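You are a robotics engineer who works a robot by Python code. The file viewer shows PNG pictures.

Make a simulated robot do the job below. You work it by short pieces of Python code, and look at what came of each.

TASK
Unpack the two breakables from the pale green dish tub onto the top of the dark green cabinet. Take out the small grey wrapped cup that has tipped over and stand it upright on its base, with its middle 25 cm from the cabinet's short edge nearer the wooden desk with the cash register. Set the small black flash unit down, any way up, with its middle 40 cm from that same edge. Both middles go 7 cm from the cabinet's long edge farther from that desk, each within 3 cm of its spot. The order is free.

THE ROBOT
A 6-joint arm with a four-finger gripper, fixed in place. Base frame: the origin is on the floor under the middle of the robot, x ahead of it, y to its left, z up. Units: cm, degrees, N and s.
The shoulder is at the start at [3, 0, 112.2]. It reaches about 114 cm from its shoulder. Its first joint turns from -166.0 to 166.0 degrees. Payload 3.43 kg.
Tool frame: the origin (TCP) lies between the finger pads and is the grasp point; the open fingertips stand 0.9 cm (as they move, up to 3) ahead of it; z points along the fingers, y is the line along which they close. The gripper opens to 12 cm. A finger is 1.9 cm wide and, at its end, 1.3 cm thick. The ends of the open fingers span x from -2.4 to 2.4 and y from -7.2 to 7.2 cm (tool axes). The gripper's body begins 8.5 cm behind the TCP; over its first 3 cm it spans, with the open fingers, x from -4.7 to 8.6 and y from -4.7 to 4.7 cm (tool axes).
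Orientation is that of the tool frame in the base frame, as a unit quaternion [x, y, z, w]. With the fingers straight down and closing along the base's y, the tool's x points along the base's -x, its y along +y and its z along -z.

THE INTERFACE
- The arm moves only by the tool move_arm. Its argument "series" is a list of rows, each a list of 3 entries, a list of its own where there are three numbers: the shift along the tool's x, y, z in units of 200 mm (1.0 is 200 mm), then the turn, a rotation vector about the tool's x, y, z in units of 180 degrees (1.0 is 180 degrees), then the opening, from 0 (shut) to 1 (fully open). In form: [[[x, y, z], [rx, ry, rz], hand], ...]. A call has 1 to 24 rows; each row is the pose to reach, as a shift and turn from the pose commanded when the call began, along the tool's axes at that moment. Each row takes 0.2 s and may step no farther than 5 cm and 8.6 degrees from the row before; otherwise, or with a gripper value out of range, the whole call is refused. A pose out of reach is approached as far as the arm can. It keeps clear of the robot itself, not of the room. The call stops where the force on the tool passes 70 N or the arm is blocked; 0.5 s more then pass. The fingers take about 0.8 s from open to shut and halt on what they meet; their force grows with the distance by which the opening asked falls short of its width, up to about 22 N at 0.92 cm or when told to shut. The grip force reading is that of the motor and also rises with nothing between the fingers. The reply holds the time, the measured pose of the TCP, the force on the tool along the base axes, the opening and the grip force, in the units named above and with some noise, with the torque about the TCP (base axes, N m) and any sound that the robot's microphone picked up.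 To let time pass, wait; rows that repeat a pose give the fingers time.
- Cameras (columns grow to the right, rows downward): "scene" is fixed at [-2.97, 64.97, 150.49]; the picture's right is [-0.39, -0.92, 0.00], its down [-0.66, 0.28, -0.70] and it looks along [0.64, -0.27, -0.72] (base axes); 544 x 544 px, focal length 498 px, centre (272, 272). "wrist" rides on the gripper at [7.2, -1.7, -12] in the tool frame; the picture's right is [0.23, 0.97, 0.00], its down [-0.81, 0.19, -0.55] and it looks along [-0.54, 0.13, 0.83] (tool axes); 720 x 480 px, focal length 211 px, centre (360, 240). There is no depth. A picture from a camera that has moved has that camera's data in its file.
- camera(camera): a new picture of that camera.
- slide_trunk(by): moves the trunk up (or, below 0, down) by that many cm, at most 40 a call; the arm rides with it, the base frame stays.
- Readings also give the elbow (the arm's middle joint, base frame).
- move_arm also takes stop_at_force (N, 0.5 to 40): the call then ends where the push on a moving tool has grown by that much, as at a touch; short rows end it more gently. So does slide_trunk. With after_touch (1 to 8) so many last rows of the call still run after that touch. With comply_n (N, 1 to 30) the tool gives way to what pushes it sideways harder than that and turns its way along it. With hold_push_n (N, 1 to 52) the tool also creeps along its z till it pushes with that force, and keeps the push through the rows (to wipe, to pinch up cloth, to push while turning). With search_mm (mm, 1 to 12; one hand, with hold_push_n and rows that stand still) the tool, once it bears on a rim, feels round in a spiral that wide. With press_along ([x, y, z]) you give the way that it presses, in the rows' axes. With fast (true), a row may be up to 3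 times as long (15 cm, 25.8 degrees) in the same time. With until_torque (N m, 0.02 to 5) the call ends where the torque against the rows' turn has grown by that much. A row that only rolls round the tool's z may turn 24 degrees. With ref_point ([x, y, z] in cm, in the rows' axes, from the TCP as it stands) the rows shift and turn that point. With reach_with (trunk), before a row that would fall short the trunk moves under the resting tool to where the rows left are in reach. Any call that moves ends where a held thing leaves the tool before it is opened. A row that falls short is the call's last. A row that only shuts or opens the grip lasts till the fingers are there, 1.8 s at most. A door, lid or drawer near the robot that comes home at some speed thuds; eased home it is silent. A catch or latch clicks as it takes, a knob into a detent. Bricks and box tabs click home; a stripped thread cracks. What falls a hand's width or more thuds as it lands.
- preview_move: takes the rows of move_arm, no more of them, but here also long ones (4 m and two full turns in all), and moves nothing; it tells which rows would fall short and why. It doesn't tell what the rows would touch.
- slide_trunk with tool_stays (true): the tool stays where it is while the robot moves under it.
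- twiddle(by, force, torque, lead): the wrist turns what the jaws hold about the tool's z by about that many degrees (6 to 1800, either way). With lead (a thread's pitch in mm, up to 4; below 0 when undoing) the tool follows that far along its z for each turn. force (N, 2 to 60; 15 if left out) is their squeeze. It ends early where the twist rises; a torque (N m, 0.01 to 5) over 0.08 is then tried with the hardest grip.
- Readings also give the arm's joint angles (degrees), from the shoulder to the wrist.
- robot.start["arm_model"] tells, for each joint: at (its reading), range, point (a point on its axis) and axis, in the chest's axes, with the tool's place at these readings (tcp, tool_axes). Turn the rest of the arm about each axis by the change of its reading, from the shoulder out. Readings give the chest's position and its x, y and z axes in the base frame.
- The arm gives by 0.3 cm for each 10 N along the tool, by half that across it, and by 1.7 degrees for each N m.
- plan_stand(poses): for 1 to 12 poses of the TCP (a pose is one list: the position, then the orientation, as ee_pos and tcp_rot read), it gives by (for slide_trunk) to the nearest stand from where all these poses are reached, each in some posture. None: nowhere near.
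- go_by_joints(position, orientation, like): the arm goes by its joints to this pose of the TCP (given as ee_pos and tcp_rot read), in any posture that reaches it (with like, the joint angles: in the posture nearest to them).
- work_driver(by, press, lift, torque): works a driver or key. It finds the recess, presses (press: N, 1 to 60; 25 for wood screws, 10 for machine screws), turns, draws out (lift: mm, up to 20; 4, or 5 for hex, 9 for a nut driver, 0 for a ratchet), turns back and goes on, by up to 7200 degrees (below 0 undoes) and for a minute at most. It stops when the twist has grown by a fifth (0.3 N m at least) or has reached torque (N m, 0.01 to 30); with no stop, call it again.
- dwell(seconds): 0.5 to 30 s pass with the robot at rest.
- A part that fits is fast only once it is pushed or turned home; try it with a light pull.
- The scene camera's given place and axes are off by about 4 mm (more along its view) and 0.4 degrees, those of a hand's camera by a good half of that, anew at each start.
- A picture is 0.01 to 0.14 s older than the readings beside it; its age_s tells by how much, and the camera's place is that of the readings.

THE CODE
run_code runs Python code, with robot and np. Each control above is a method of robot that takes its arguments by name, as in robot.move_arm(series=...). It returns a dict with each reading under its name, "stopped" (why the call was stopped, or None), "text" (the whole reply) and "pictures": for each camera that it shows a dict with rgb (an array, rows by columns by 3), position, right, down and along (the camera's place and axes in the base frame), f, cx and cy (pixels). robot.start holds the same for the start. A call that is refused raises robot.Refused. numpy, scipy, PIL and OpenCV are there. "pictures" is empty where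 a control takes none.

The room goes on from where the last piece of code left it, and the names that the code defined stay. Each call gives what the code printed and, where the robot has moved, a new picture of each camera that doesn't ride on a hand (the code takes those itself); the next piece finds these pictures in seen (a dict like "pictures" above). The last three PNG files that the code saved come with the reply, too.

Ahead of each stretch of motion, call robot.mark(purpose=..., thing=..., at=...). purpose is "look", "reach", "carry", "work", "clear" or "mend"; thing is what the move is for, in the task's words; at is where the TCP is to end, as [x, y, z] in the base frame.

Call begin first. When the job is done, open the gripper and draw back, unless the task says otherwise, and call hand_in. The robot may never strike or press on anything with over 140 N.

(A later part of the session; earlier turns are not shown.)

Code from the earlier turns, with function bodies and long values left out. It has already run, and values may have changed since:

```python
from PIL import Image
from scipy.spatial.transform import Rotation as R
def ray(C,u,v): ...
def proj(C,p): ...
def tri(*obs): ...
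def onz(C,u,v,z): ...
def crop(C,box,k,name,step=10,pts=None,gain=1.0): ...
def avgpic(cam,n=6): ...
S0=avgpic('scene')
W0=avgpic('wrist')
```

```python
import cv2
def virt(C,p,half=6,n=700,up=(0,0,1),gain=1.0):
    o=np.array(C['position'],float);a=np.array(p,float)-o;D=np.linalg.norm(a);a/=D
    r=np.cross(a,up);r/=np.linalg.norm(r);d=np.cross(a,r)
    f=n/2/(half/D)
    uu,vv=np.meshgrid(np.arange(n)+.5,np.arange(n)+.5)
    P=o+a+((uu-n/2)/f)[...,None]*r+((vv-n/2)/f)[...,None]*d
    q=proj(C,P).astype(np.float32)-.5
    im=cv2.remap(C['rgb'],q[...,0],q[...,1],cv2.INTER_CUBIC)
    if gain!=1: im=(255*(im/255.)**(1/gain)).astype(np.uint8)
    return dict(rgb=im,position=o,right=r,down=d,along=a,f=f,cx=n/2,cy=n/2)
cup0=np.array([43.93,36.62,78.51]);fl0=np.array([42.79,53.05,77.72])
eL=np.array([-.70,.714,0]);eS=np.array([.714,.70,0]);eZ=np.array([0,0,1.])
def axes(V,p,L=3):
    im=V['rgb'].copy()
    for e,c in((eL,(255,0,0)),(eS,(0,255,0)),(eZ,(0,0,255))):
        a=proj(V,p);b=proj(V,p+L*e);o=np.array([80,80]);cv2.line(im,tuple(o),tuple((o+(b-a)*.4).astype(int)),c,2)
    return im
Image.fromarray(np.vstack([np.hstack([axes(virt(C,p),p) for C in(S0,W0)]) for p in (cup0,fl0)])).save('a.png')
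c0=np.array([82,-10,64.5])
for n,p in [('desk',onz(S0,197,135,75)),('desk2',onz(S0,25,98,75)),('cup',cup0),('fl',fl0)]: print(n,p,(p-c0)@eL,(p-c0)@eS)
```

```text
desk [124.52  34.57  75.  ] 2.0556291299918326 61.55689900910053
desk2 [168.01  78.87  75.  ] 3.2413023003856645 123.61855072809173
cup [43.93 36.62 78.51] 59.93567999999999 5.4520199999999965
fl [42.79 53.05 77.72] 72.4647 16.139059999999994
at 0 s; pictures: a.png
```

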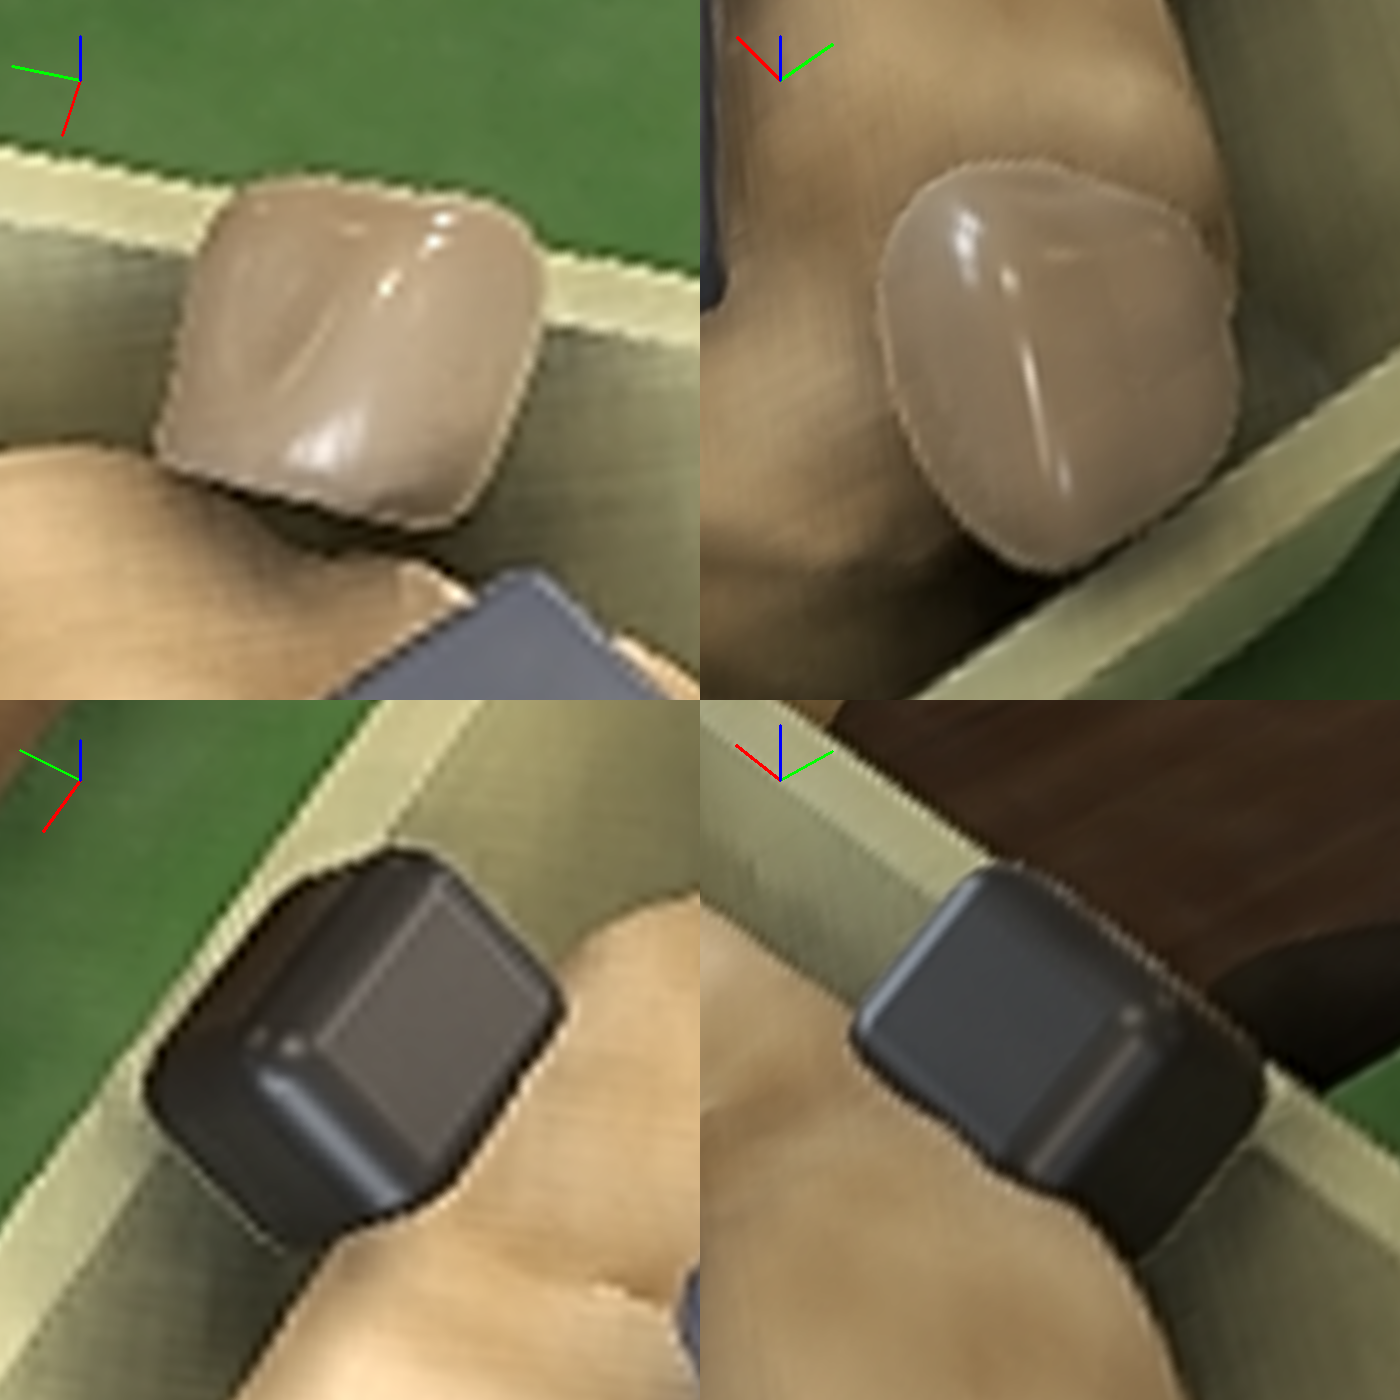

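```python
from scipy.optimize import least_squares
# inner rim edge points
Sin=[(233,352),(241,336),(262,317),(280,318.7),(300,324.5),(336,336),(359,343),(381,362),(383.5,382),(212,389),(199,413),(173.3,470),(190,499)]
Win=[(490,82),(494,103),(499,126),(505,155),(510,178),(525,190.7),(550,185),(586,167),(655,136.5),(668,130),(500,48),(550,6)]
def rr(q,P):
    cx,cy,th,a,b,r=q[:6];c,s=np.cos(th),np.sin(th)
    d=P[:,:2]-[cx,cy];u=np.abs(np.c_[d@[c,s],d@[-s,c]])-[a-r,b-r]
    return np.linalg.norm(np.maximum(u,0),axis=1)+np.minimum(u.max(1),0)-r
def res(q):
    return rr(q,np.array([onz(S0,*p,q[6]) for p in Sin]+[onz(W0,*p,q[6]) for p in Win]))
f=least_squares(res,[33,47,np.radians(135),18,13,4,77]);print(f.x,np.degrees(f.x[2]),f.fun);tub=f.x
# flash: support-function fit
Sf=[(211,380),(216,370),(222,360.5),(226,357),(235,353),(240,354.5),(247,360.5),(253,367.5),(249,376),(244,386),(237,390.5),(225,395),(218,389.5),(213,385)]
Wf=[(583,152),(590,165),(597,169.3),(612,163.5),(630,156),(645,148.5),(651,142),(645,132),(637,124),(625,128)]
def sdbox(P,q):
    Rm=R.from_rotvec(q[3:6]).as_matrix();u=np.abs((P-q[:3])@Rm)-(q[6:9]-q[9])
    return np.linalg.norm(np.maximum(u,0),axis=-1)+np.minimum(u.max(-1),0)-q[9]
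def silres(q,obs,sd):
    out=[]
    for C,pts in obs:
        for p in pts:
            o,d=ray(C,*p);t0=(q[:3]-o)@d;t=t0+np.linspace(-5,5,201)
            out.append(sd(o+t[:,None]*d,q).min())
    return np.array(out)
n=-eS*np.sin(.72)+eZ*np.cos(.72)
q0=np.r_[fl0,R.from_matrix(np.c_[eL,np.cross(n,eL),n]).as_rotvec(),2.8,2.2,2.2,.8]
f=least_squares(silres,q0,args=([(S0,Sf),(W0,Wf)],sdbox));print(f.x,f.fun);qf=f.x;print(R.from_rotvec(qf[3:6]).as_matrix())
```

```text
[33.34 47.15  2.36 17.91 13.06  5.32 76.47] 135.08020486945085 [-0.06  0.09  0.27 -0.1  -0.   -0.05 -0.   -0.11  0.44  0.03 -0.02 -0.13
  0.07 -0.03 -0.05 -0.03  0.05  0.09  0.04  0.06 -0.22  0.06 -0.03 -0.08
 -0.28]
[43.01 52.98 77.45 -0.17 -0.87  2.24  2.69  2.15  2.61  0.77] [-0.07 -0.04 -0.03  0.14 -0.04 -0.05 -0.02  0.1   0.05  0.03 -0.01  0.02
  0.05  0.03 -0.01 -0.    0.01  0.02  0.03 -0.03 -0.03  0.01 -0.04 -0.11]
[[-0.74 -0.57 -0.36]
 [ 0.66 -0.52 -0.54]
 [ 0.13 -0.64  0.76]]
at 0 s; pictures: none, as the robot has not moved
```

```python
from scipy.spatial.transform import Slerp
from scipy.interpolate import CubicSpline, PchipInterpolator
cmd={'p':np.array(robot.start['ee_pos']),'R':R.from_quat(robot.start['tcp_rot']),'o':12.0}
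def Rtool(z,y):
    z=np.array(z,float);z/=np.linalg.norm(z);y=np.array(y,float);y=y-z*(y@z);y/=np.linalg.norm(y)
    return R.from_matrix(np.c_[np.cross(y,z),y,z])
def poses(wps,step=3.5,ang=7.0,nmin=2,ease=True):
    P=np.array([cmd['p']]+[w[0] for w in wps],float);Rs=R.concatenate([cmd['R']]+[w[1] for w in wps]);O=np.array([cmd['o']]+[w[2] for w in wps],float)
    L=[max(np.linalg.norm(P[i+1]-P[i])/step,np.degrees((Rs[i].inv()*Rs[i+1]).magnitude())/ang,1e-3) for i in range(len(wps))]
    T=np.r_[0,np.cumsum(L)];n=max(nmin,int(np.ceil(T[-1]*(1.15 if ease else 1))))
    u=np.arange(1,n+1)/n
    if ease:u=.7*u+.3*(3*u**2-2*u**3)
    t=np.minimum(u*T[-1],T[-1])
    return PchipInterpolator(T,P)(t),Slerp(T,Rs)(t),np.interp(t,T,O)
def rows(P,Rs,O):
    return [[(cmd['R'].inv().apply(P[i]-cmd['p'])/20).tolist(),((cmd['R'].inv()*Rs[i]).as_rotvec()/np.pi).tolist(),float(np.clip(O[i]/12,0,1))] for i in range(len(P))]
def go(wps,step=3.5,ang=7.0,nmin=2,ease=True,preview=False,**kw):
    global last
    P,Rs,O=poses(wps,step,ang,nmin,ease);assert len(P)<=24,len(P)
    if preview: print(len(P),robot.preview_move(series=rows(P,Rs,O))['text']);return
    r=robot.move_arm(series=rows(P,Rs,O),**kw);last=r
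    if r['stopped']: cmd.update(p=np.array(r['ee_pos']),R=R.from_quat(r['tcp_rot']),o=O[-1])
    else: cmd.update(p=P[-1],R=Rs[-1],o=O[-1])
    print(r['text']);return r
eL=np.array([-1,1,0])/2**.5;eS=np.array([1,1,0])/2**.5
Rf=Rtool(-eZ,eL)
R1=Rtool(-eZ,[-np.sin(.6),np.cos(.6),0])
go([([49.3,28.5,92],R1,10),([43,53,88],Rf,9),([43,53,79],Rf,9)],preview=True)
robot.mark(purpose='reach',thing='small black flash unit',at=[43,53,79])
go([([49.3,28.5,92],R1,11)])
W1=avgpic('wrist',4)
Image.fromarray(W1['rgb']).resize((1440,960),Image.LANCZOS).save('w.png')
Image.fromarray(np.hstack([axes(virt(W1,p),p) for p in (cup0,fl0)])).save('a.png')
```

```text
19 every row is in reach
t: 2.6
ee_pos: [49.35, 28.38, 92.12]
tcp_rot: [-0.295, 0.956, 0.001, 0.0]
ft_force: [0.1, -0.5, 0.0]
ft_torque: [0.02, 0.02, 0.02]
opening: 11.08
grip_force: 0.2
joint angles: [-31.4, 31.1, 0.0, 144.2, 0.1, 89.8, -2.9]
elbow: [21.34, 11.29, 147.96]
joints allow a turn about the tool's z of: [170.0, -170.0]
trunk travel left (down, up): [-10.9, 43.1]
chest position: [0.33, 0.31, 112.21]
chest axes: [[1.0, 0.0, -0.0026], [0.0, 1.0, -0.0019], [0.0026, 0.0019, 1.0]]
at 3 s; pictures: scene, w.png, a.png
```

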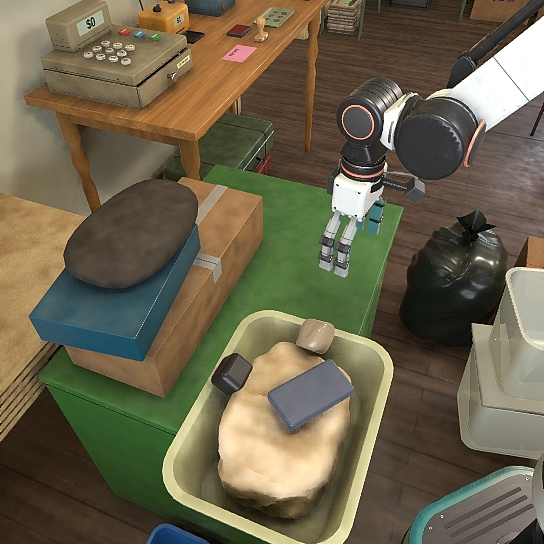

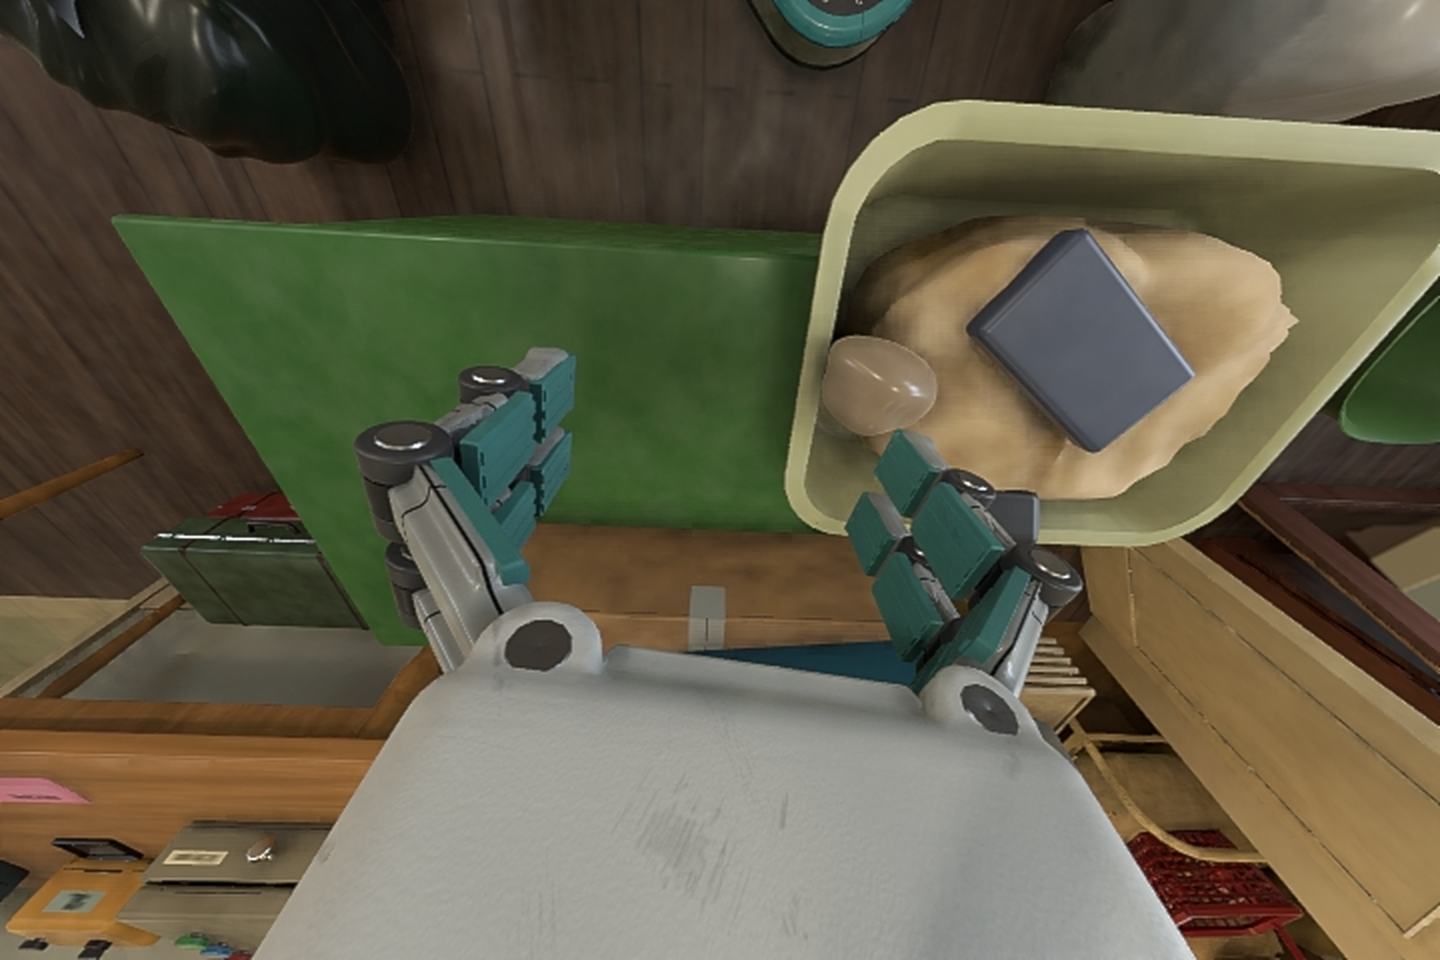

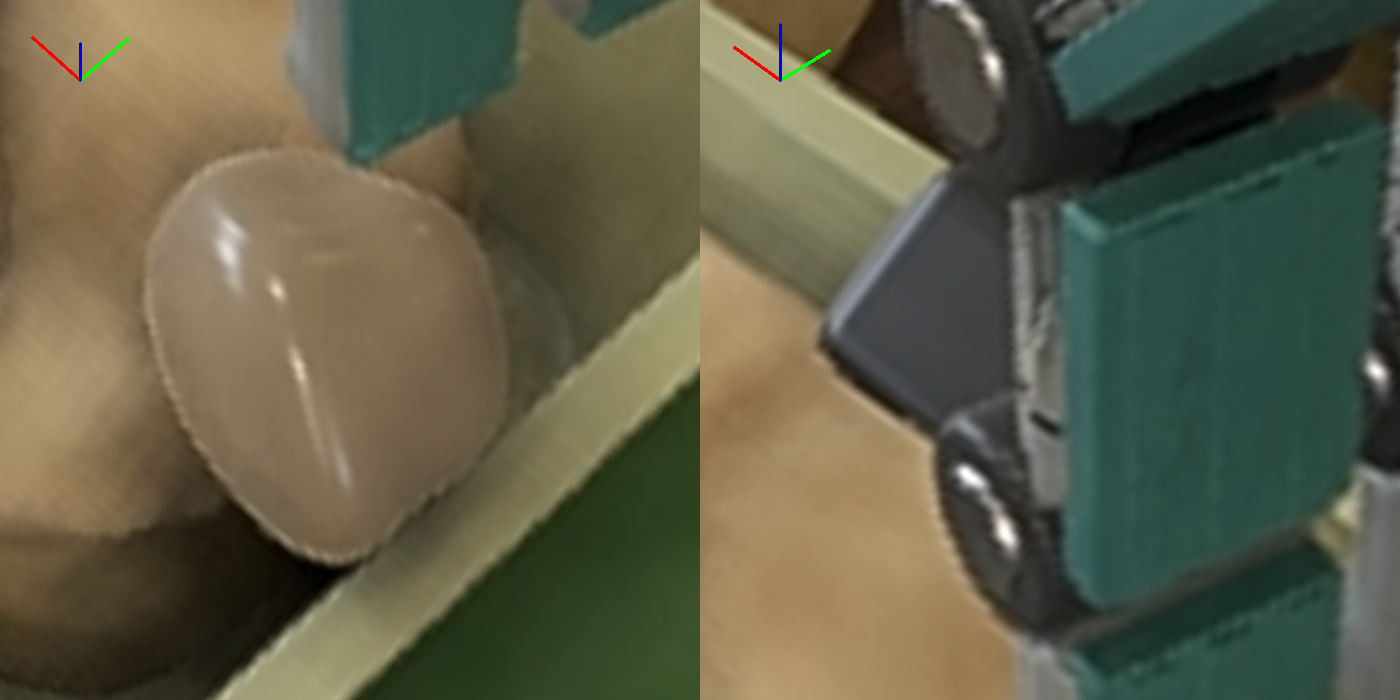

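```python
go([([45.6,40,88.5],Rf,10)])
W2=avgpic('wrist',4)
go([([43,53,86.5],Rf,9)])
W3=avgpic('wrist',4)
Image.fromarray(W2['rgb']).resize((1440,960),Image.LANCZOS).save('w2.png')
Image.fromarray(W3['rgb']).resize((1440,960),Image.LANCZOS).save('w.png')
Image.fromarray(np.vstack([np.hstack([axes(virt(C,p,up=-eL),p) for C in(W2,W3)]) for p in (cup0,fl0)])).save('a.png')
```

```text
t: 4.6
ee_pos: [45.29, 39.98, 88.83]
tcp_rot: [-0.381, 0.924, 0.0, 0.0]
ft_force: [-0.3, -0.7, 0.6]
ft_torque: [0.0, 0.0, 0.02]
opening: 9.88
grip_force: 0.0
joint angles: [-43.4, 38.4, 0.0, 144.9, -0.1, 89.9, -1.4]
elbow: [21.64, 17.73, 144.81]
joints allow a turn about the tool's z of: [170.0, -170.0]
trunk travel left (down, up): [-10.9, 43.1]
chest position: [0.23, 0.22, 112.17]
chest axes: [[1.0, 0.0001, -0.0024], [-0.0001, 1.0, -0.0026], [0.0024, 0.0026, 1.0]]
t: 6.1
ee_pos: [42.88, 52.93, 86.77]
tcp_rot: [-0.38, 0.925, -0.001, 0.001]
ft_force: [0.5, 0.2, 1.1]
ft_torque: [0.0, -0.04, 0.04]
opening: 8.95
grip_force: 0.0
joint angles: [-53.0, 47.4, 0.0, 139.1, -0.2, 89.6, 8.3]
elbow: [21.53, 24.61, 140.27]
joints allow a turn about the tool's z of: [160.0, -180.0]
trunk travel left (down, up): [-10.9, 43.1]
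chest position: [0.39, 0.24, 112.2]
chest axes: [[1.0, -0.0001, -0.0024], [0.0001, 1.0, -0.0032], [0.0024, 0.0032, 1.0]]
at 6 s; pictures: scene, w2.png, w.png, a.png
```

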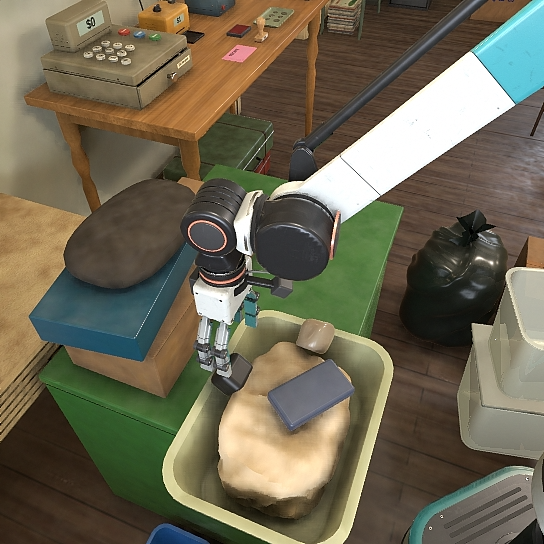

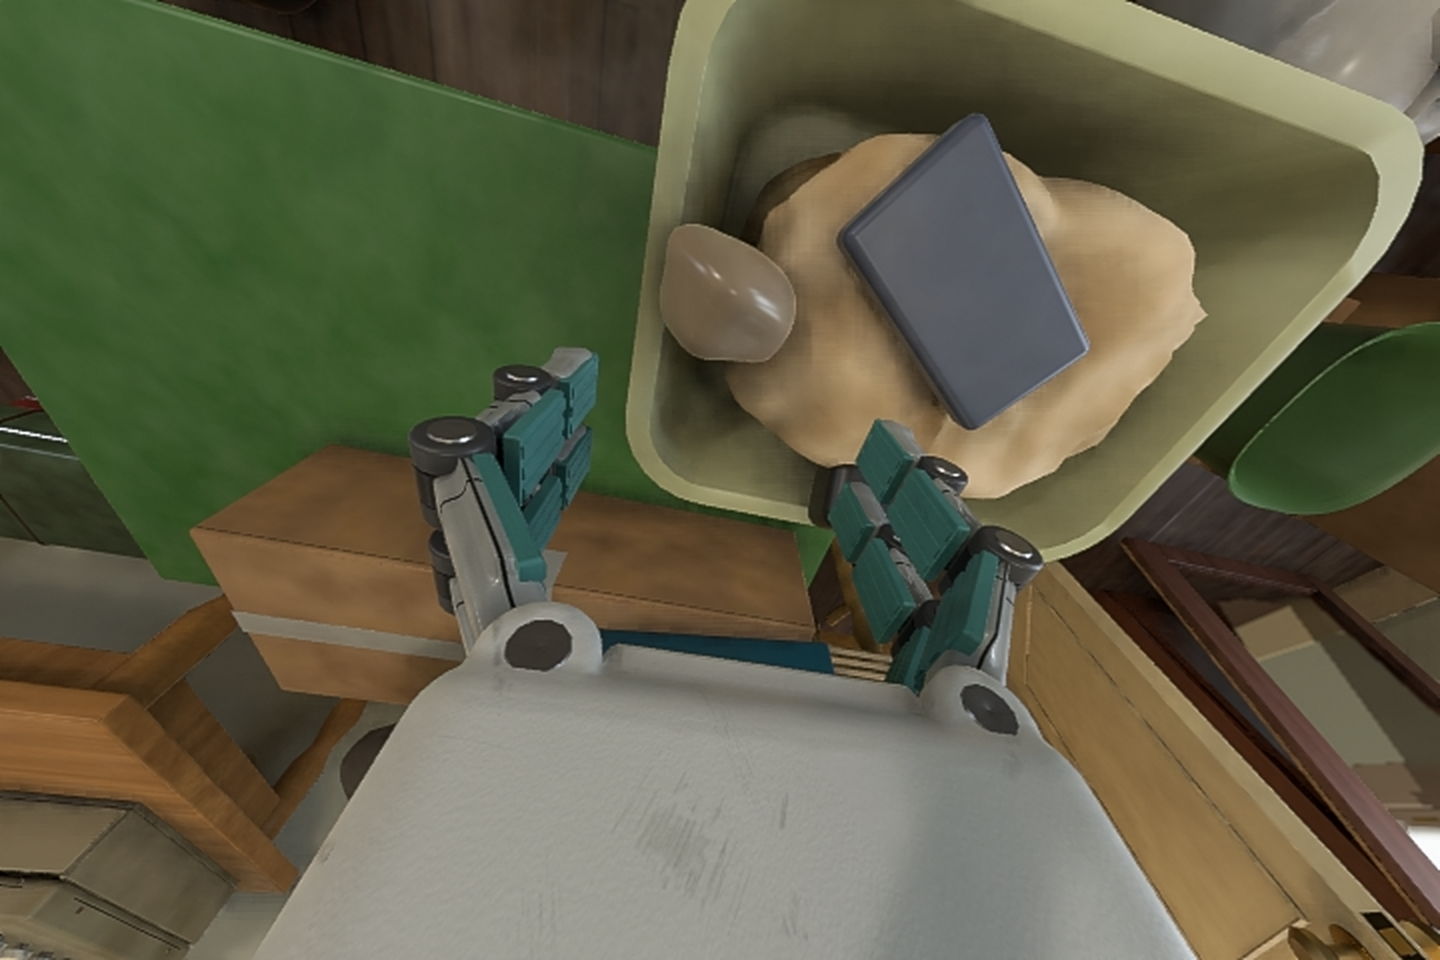

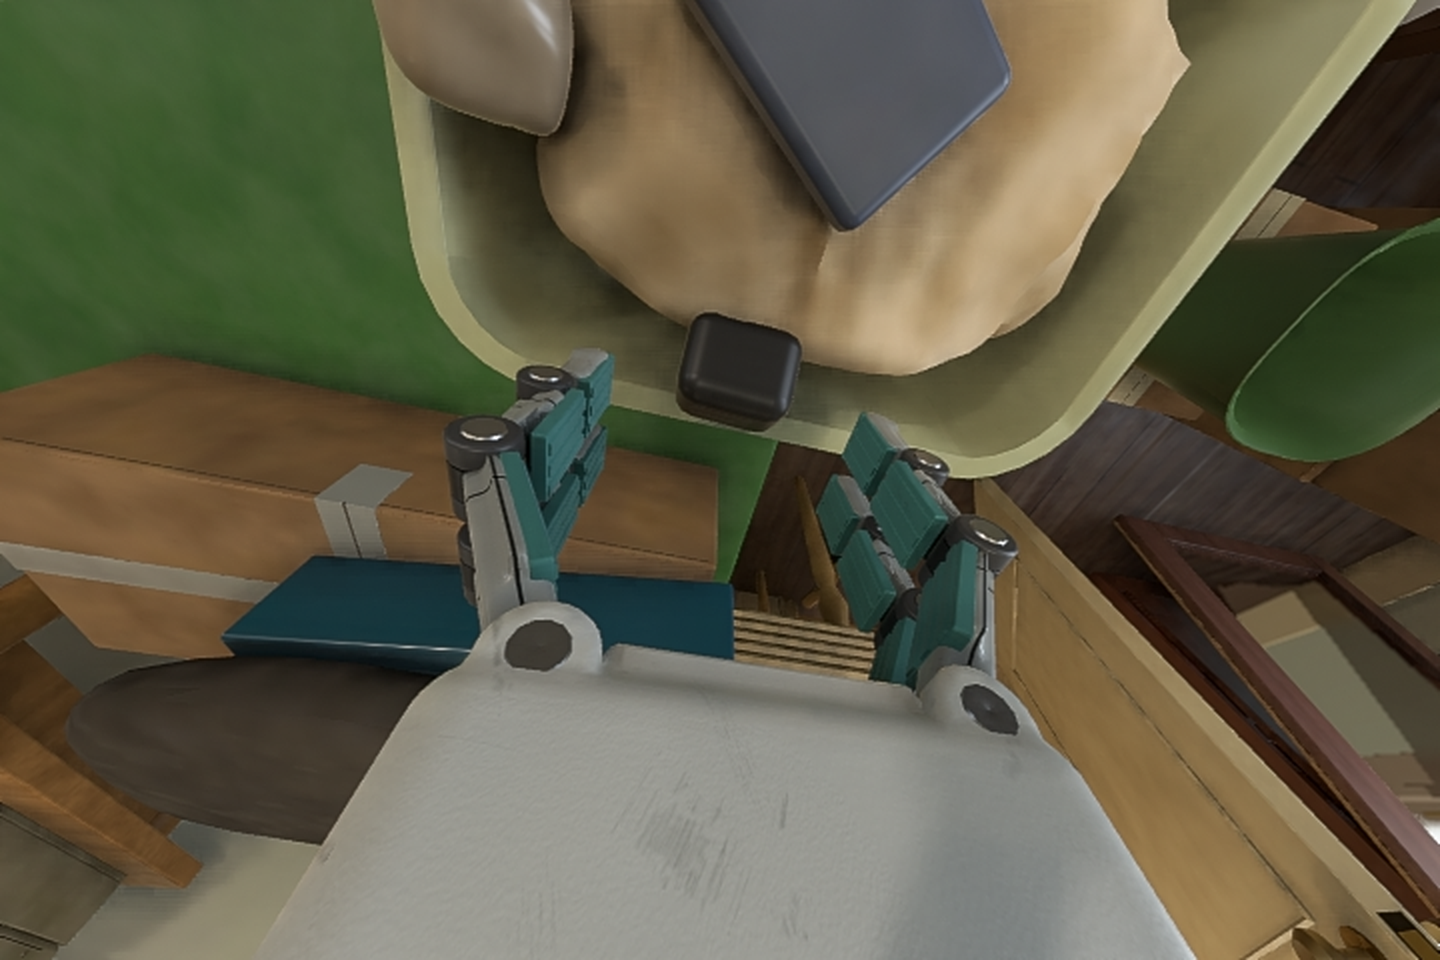

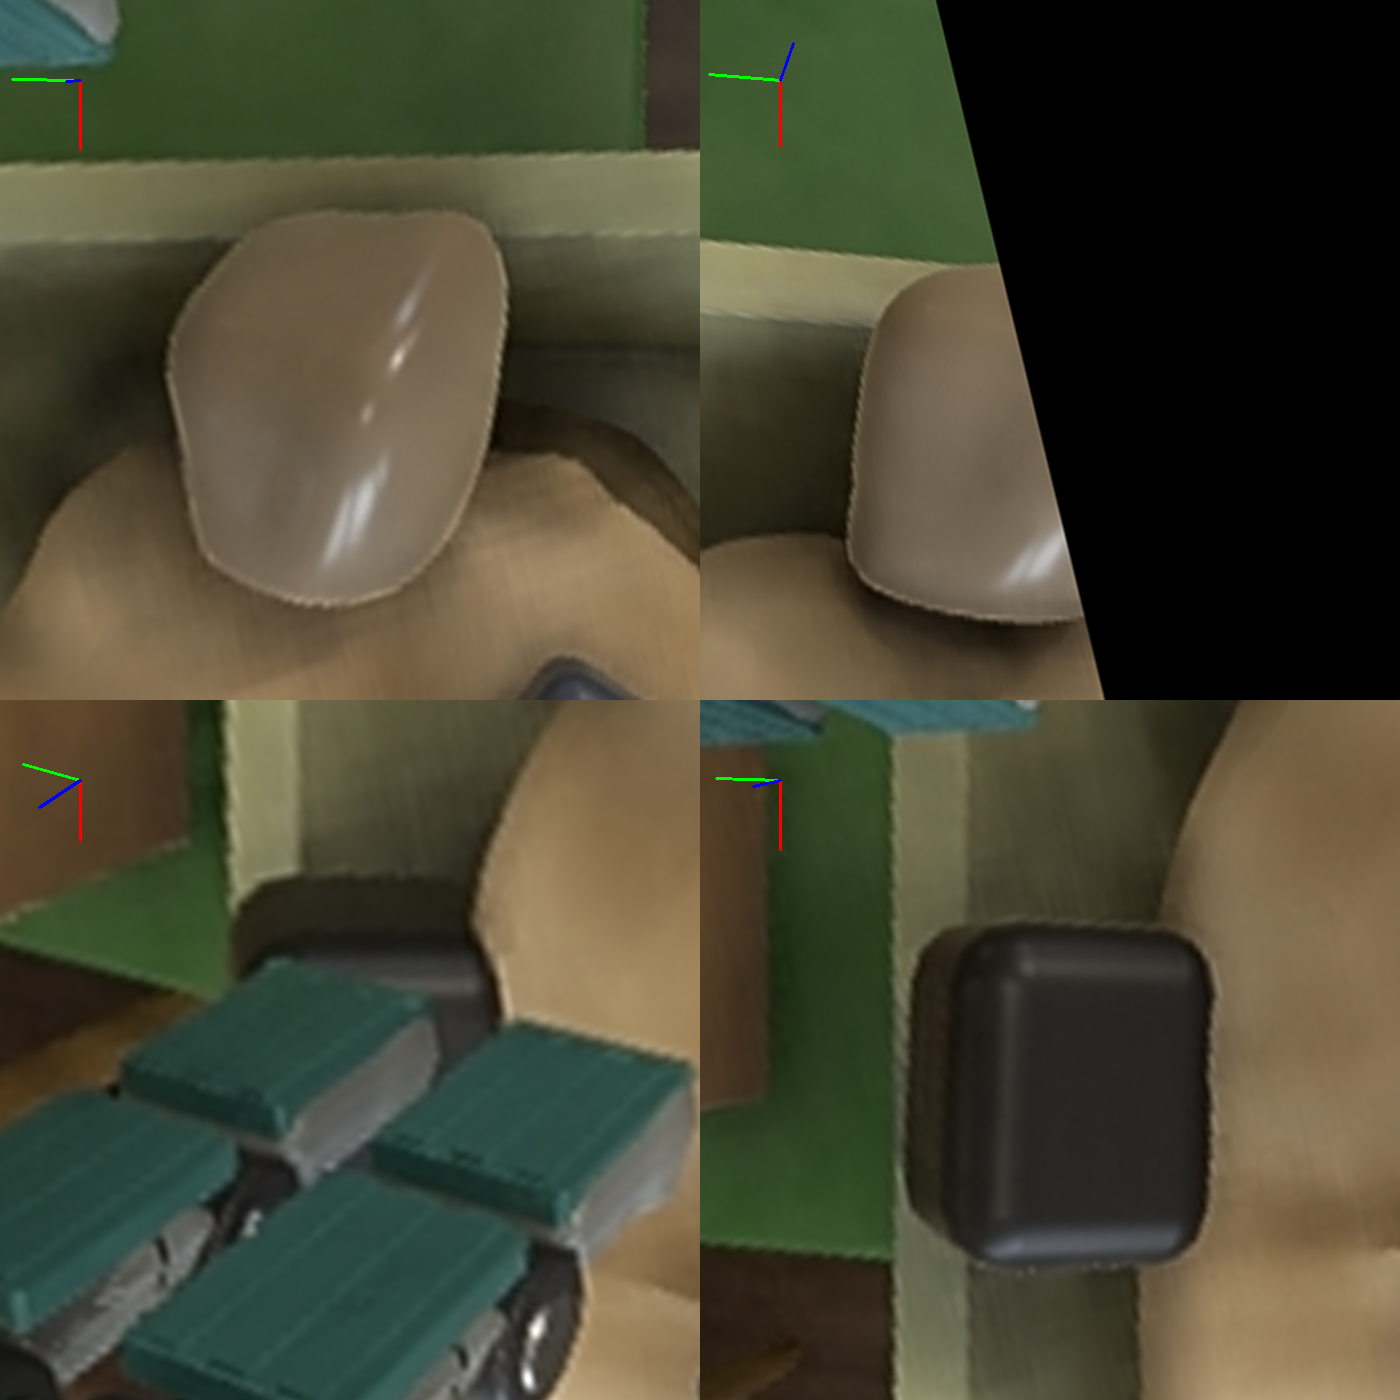

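```python
V3=virt(W3,fl0,up=-eL);V2=virt(W2,fl0,up=-eL)
V3f=[(x-700,y-700) for x,y in [(1020,921),(1100,924),(1170,929),(1203,950),(1214,990),(1210,1210),(1195,1250),(1150,1267),(1080,1268),(1010,1267),(960,1252),(920,1222),(906,1180),(908,1080),(911,975),(930,937),(970,925)]]
V2f=[(231,935),(245,895),(285,877),(370,876),(450,877)]
obs=[(S0,Sf),(W0,Wf),(V3,V3f),(V2,V2f)]
f=least_squares(silres,qf,args=(obs,sdbox));print(f.x,f.fun);qf=f.x;print(R.from_rotvec(qf[3:6]).as_matrix())
Mf=R.from_rotvec(qf[3:6]).as_matrix()
print('in L,S,Z',np.array([eL,eS,eZ])@Mf)
print('flash rel tub',(qf[:3]-np.r_[tub[:2],0])@eL,(qf[:3]-np.r_[tub[:2],0])@eS)
crop(W1,(40,90,120,150),14,'a.png',gain=1.3)
crop(W1,(160,290,240,340),14,'b.png',gain=1.3)
crop(W2,(60,200,200,310),9,'c.png',gain=1.3)
```

```text
[41.49 53.11 80.06 -0.4  -0.6   2.39  2.85  1.19  5.57 -0.96] [ 0.35  0.33  0.18  0.24  0.   -0.49 -1.07 -0.05 -0.13  0.05  0.11 -0.09
 -0.85 -0.19  1.07  0.09  0.21  0.03 -0.22 -0.53 -1.02 -0.63  0.78  1.06
 -0.1   0.05  0.16  0.03 -0.23 -0.46 -0.63 -1.08 -1.05 -0.39  0.11  0.69
  0.82  0.5   0.16 -0.2  -0.06  0.7   0.33  0.2   0.25  0.4 ]
[[-0.75 -0.51 -0.42]
 [ 0.65 -0.69 -0.31]
 [-0.13 -0.51  0.85]]
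in L,S,Z [[ 0.99 -0.13  0.07]
 [-0.07 -0.85 -0.52]
 [-0.13 -0.51  0.85]]
flash rel tub -1.5493284769464735 9.976454946739382
at 6 s; pictures: a.png, b.png, c.png
```

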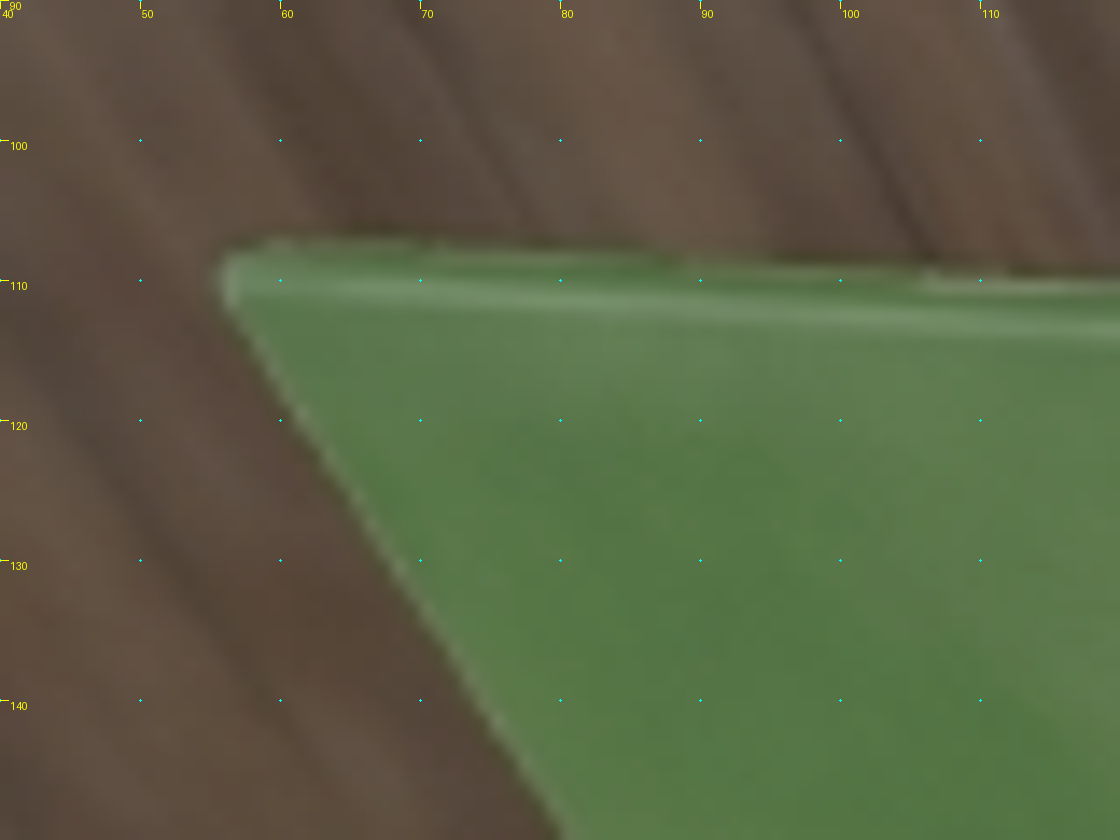

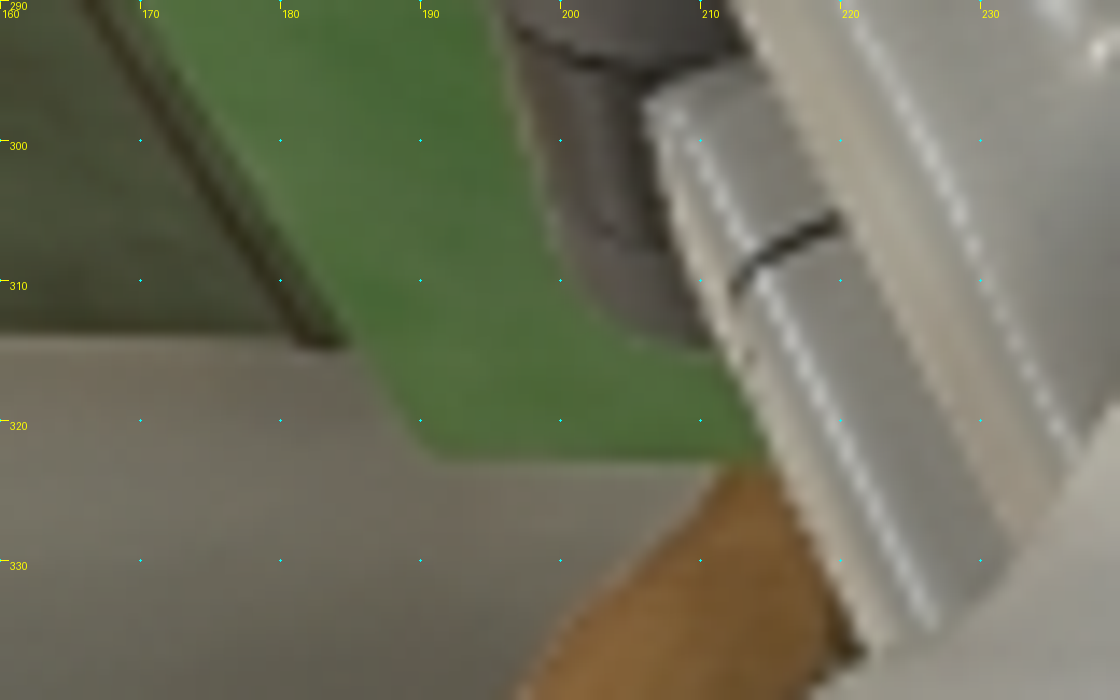

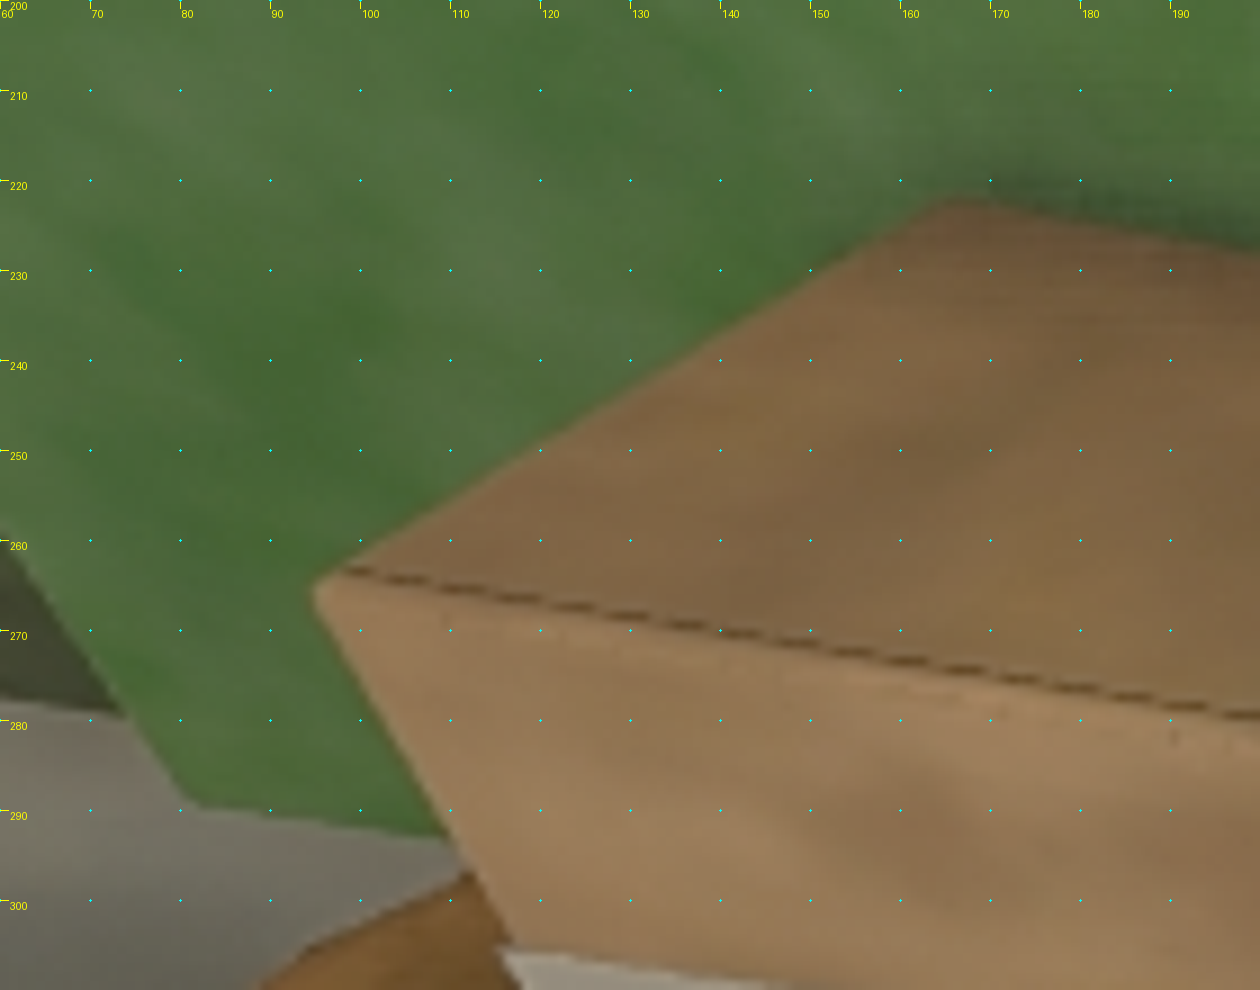

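```python
V2f=[(x,y-700) for x,y in [(231,935),(245,895),(285,877),(370,876),(450,877)]]
obs=[(S0,Sf),(W0,Wf),(V3,V3f),(V2,V2f)]
f=least_squares(silres,q0,args=(obs,sdbox));print(f.x,f.fun);qf=f.x
Mf=R.from_rotvec(qf[3:6]).as_matrix()
B=np.array([eL,eS,eZ])
print('in L,S,Z',B@Mf)
print('flash rel tub',(qf[:3]-np.r_[tub[:2],0])@eL,(qf[:3]-np.r_[tub[:2],0])@eS)
print(tri((S0,403.5,206.7),(W0,261.2,229),(W1,55.3,109.6)))
print(tri((W0,261.2,229),(W1,55.3,109.6)))
print(tri((S0,215.5,164),(W0,362.5,331),(W1,190.5,323),(W2,81,289.5)))
print(tri((W0,362.5,331),(W1,190.5,323),(W2,81,289.5)))
print(tri((S0,263,240),(W0,392.5,263),(W2,165.5,221.5),(W3,76,177)))
print(tri((W0,392.5,263),(W2,165.5,221.5),(W3,76,177)))
print(tri((S0,165.5,398.5),(W2,397.5,265),(W3,359.5,233.5)))
```

```text
[42.55 53.24 77.83 -0.38 -0.73  2.27  2.48  1.91  2.61 -0.45] [-0.01  0.05 -0.02  0.15  0.11  0.19  0.11  0.03  0.05  0.04 -0.22 -0.06
 -0.11 -0.2   0.15  0.29  0.03  0.06  0.1   0.07 -0.39 -0.59 -0.06  0.22
 -0.06 -0.15 -0.11 -0.18 -0.05 -0.07  0.12  0.27  0.18  0.07  0.12  0.24
  0.09  0.02 -0.07 -0.3  -0.11 -0.05 -0.17  0.04 -0.02  0.12]
in L,S,Z [[ 1.   -0.03  0.05]
 [ 0.01 -0.8  -0.6 ]
 [-0.06 -0.6   0.79]]
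flash rel tub -2.2075823599607944 10.814893647932166
(array([80.99, -9.07, 65.78]), [[-0.7, 3.3], [0.7, 0.2], [-10.7, -0.7]])
(array([ 83.19, -10.62,  62.4 ]), [[-0.1, -0.5], [-0.0, 0.8]])
(array([125.1 ,  30.08,  62.45]), [[-0.8, 3.3], [0.3, 0.6], [-1.8, 0.2], [-3.2, 1.0]])
(array([126.21,  30.36,  61.49]), [[0.3, 0.1], [-0.4, -0.6], [0.1, 0.5]])
(array([85.92, 30.15, 63.35]), [[-1.1, 3.5], [-0.2, -0.1], [-2.4, 0.6], [-5.4, 0.1]])
(array([86.2 , 30.32, 62.72]), [[-0.2, -0.6], [0.1, 0.3], [-0.7, 0.6]])
(array([50.61, 64.49, 64.37]), [[0.6, 1.5], [0.5, 1.1], [-1.7, -0.0]])
at 6 s; pictures: none, as the robot has not moved
```

```python
def ortho(C,z,l0=-10,l1=100,s0=-15,s1=60,k=10):
    ll,ss=np.meshgrid(l0+(np.arange((l1-l0)*k)+.5)/k,s0+(np.arange((s1-s0)*k)+.5)/k)
    P=np.array([82,-10,z])+ll[...,None]*eL+ss[...,None]*eS
    q=proj(C,P).astype(np.float32)-.5
    q[((P-C['position'])@C['along'])<1]=-10
    return cv2.remap(C['rgb'],q[...,0],q[...,1],cv2.INTER_CUBIC)
Image.fromarray(np.vstack([np.hstack([ortho(C,63.5,k=7) for C in r]) for r in((S0,W0),(W1,W2))])).save('a.png')
ims=[crop(S0,(185,245,235,295),10,'t.png'),crop(W1,(330,285,380,335),10,'t.png'),crop(W3,(155,228,205+5,278),10,'t.png').crop((0,0,550,500))]
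ims2=[crop(S0,(140,350,190,400),10,'t.png'),crop(W2,(375,255,425,305),10,'t.png'),crop(W3,(340,215,395,265),10,'t.png')]
Image.fromarray(np.vstack([np.hstack(ims),np.hstack(ims2)])).save('b.png')
import os;os.remove('t.png')
```

```text
at 6 s; pictures: a.png, b.png
```

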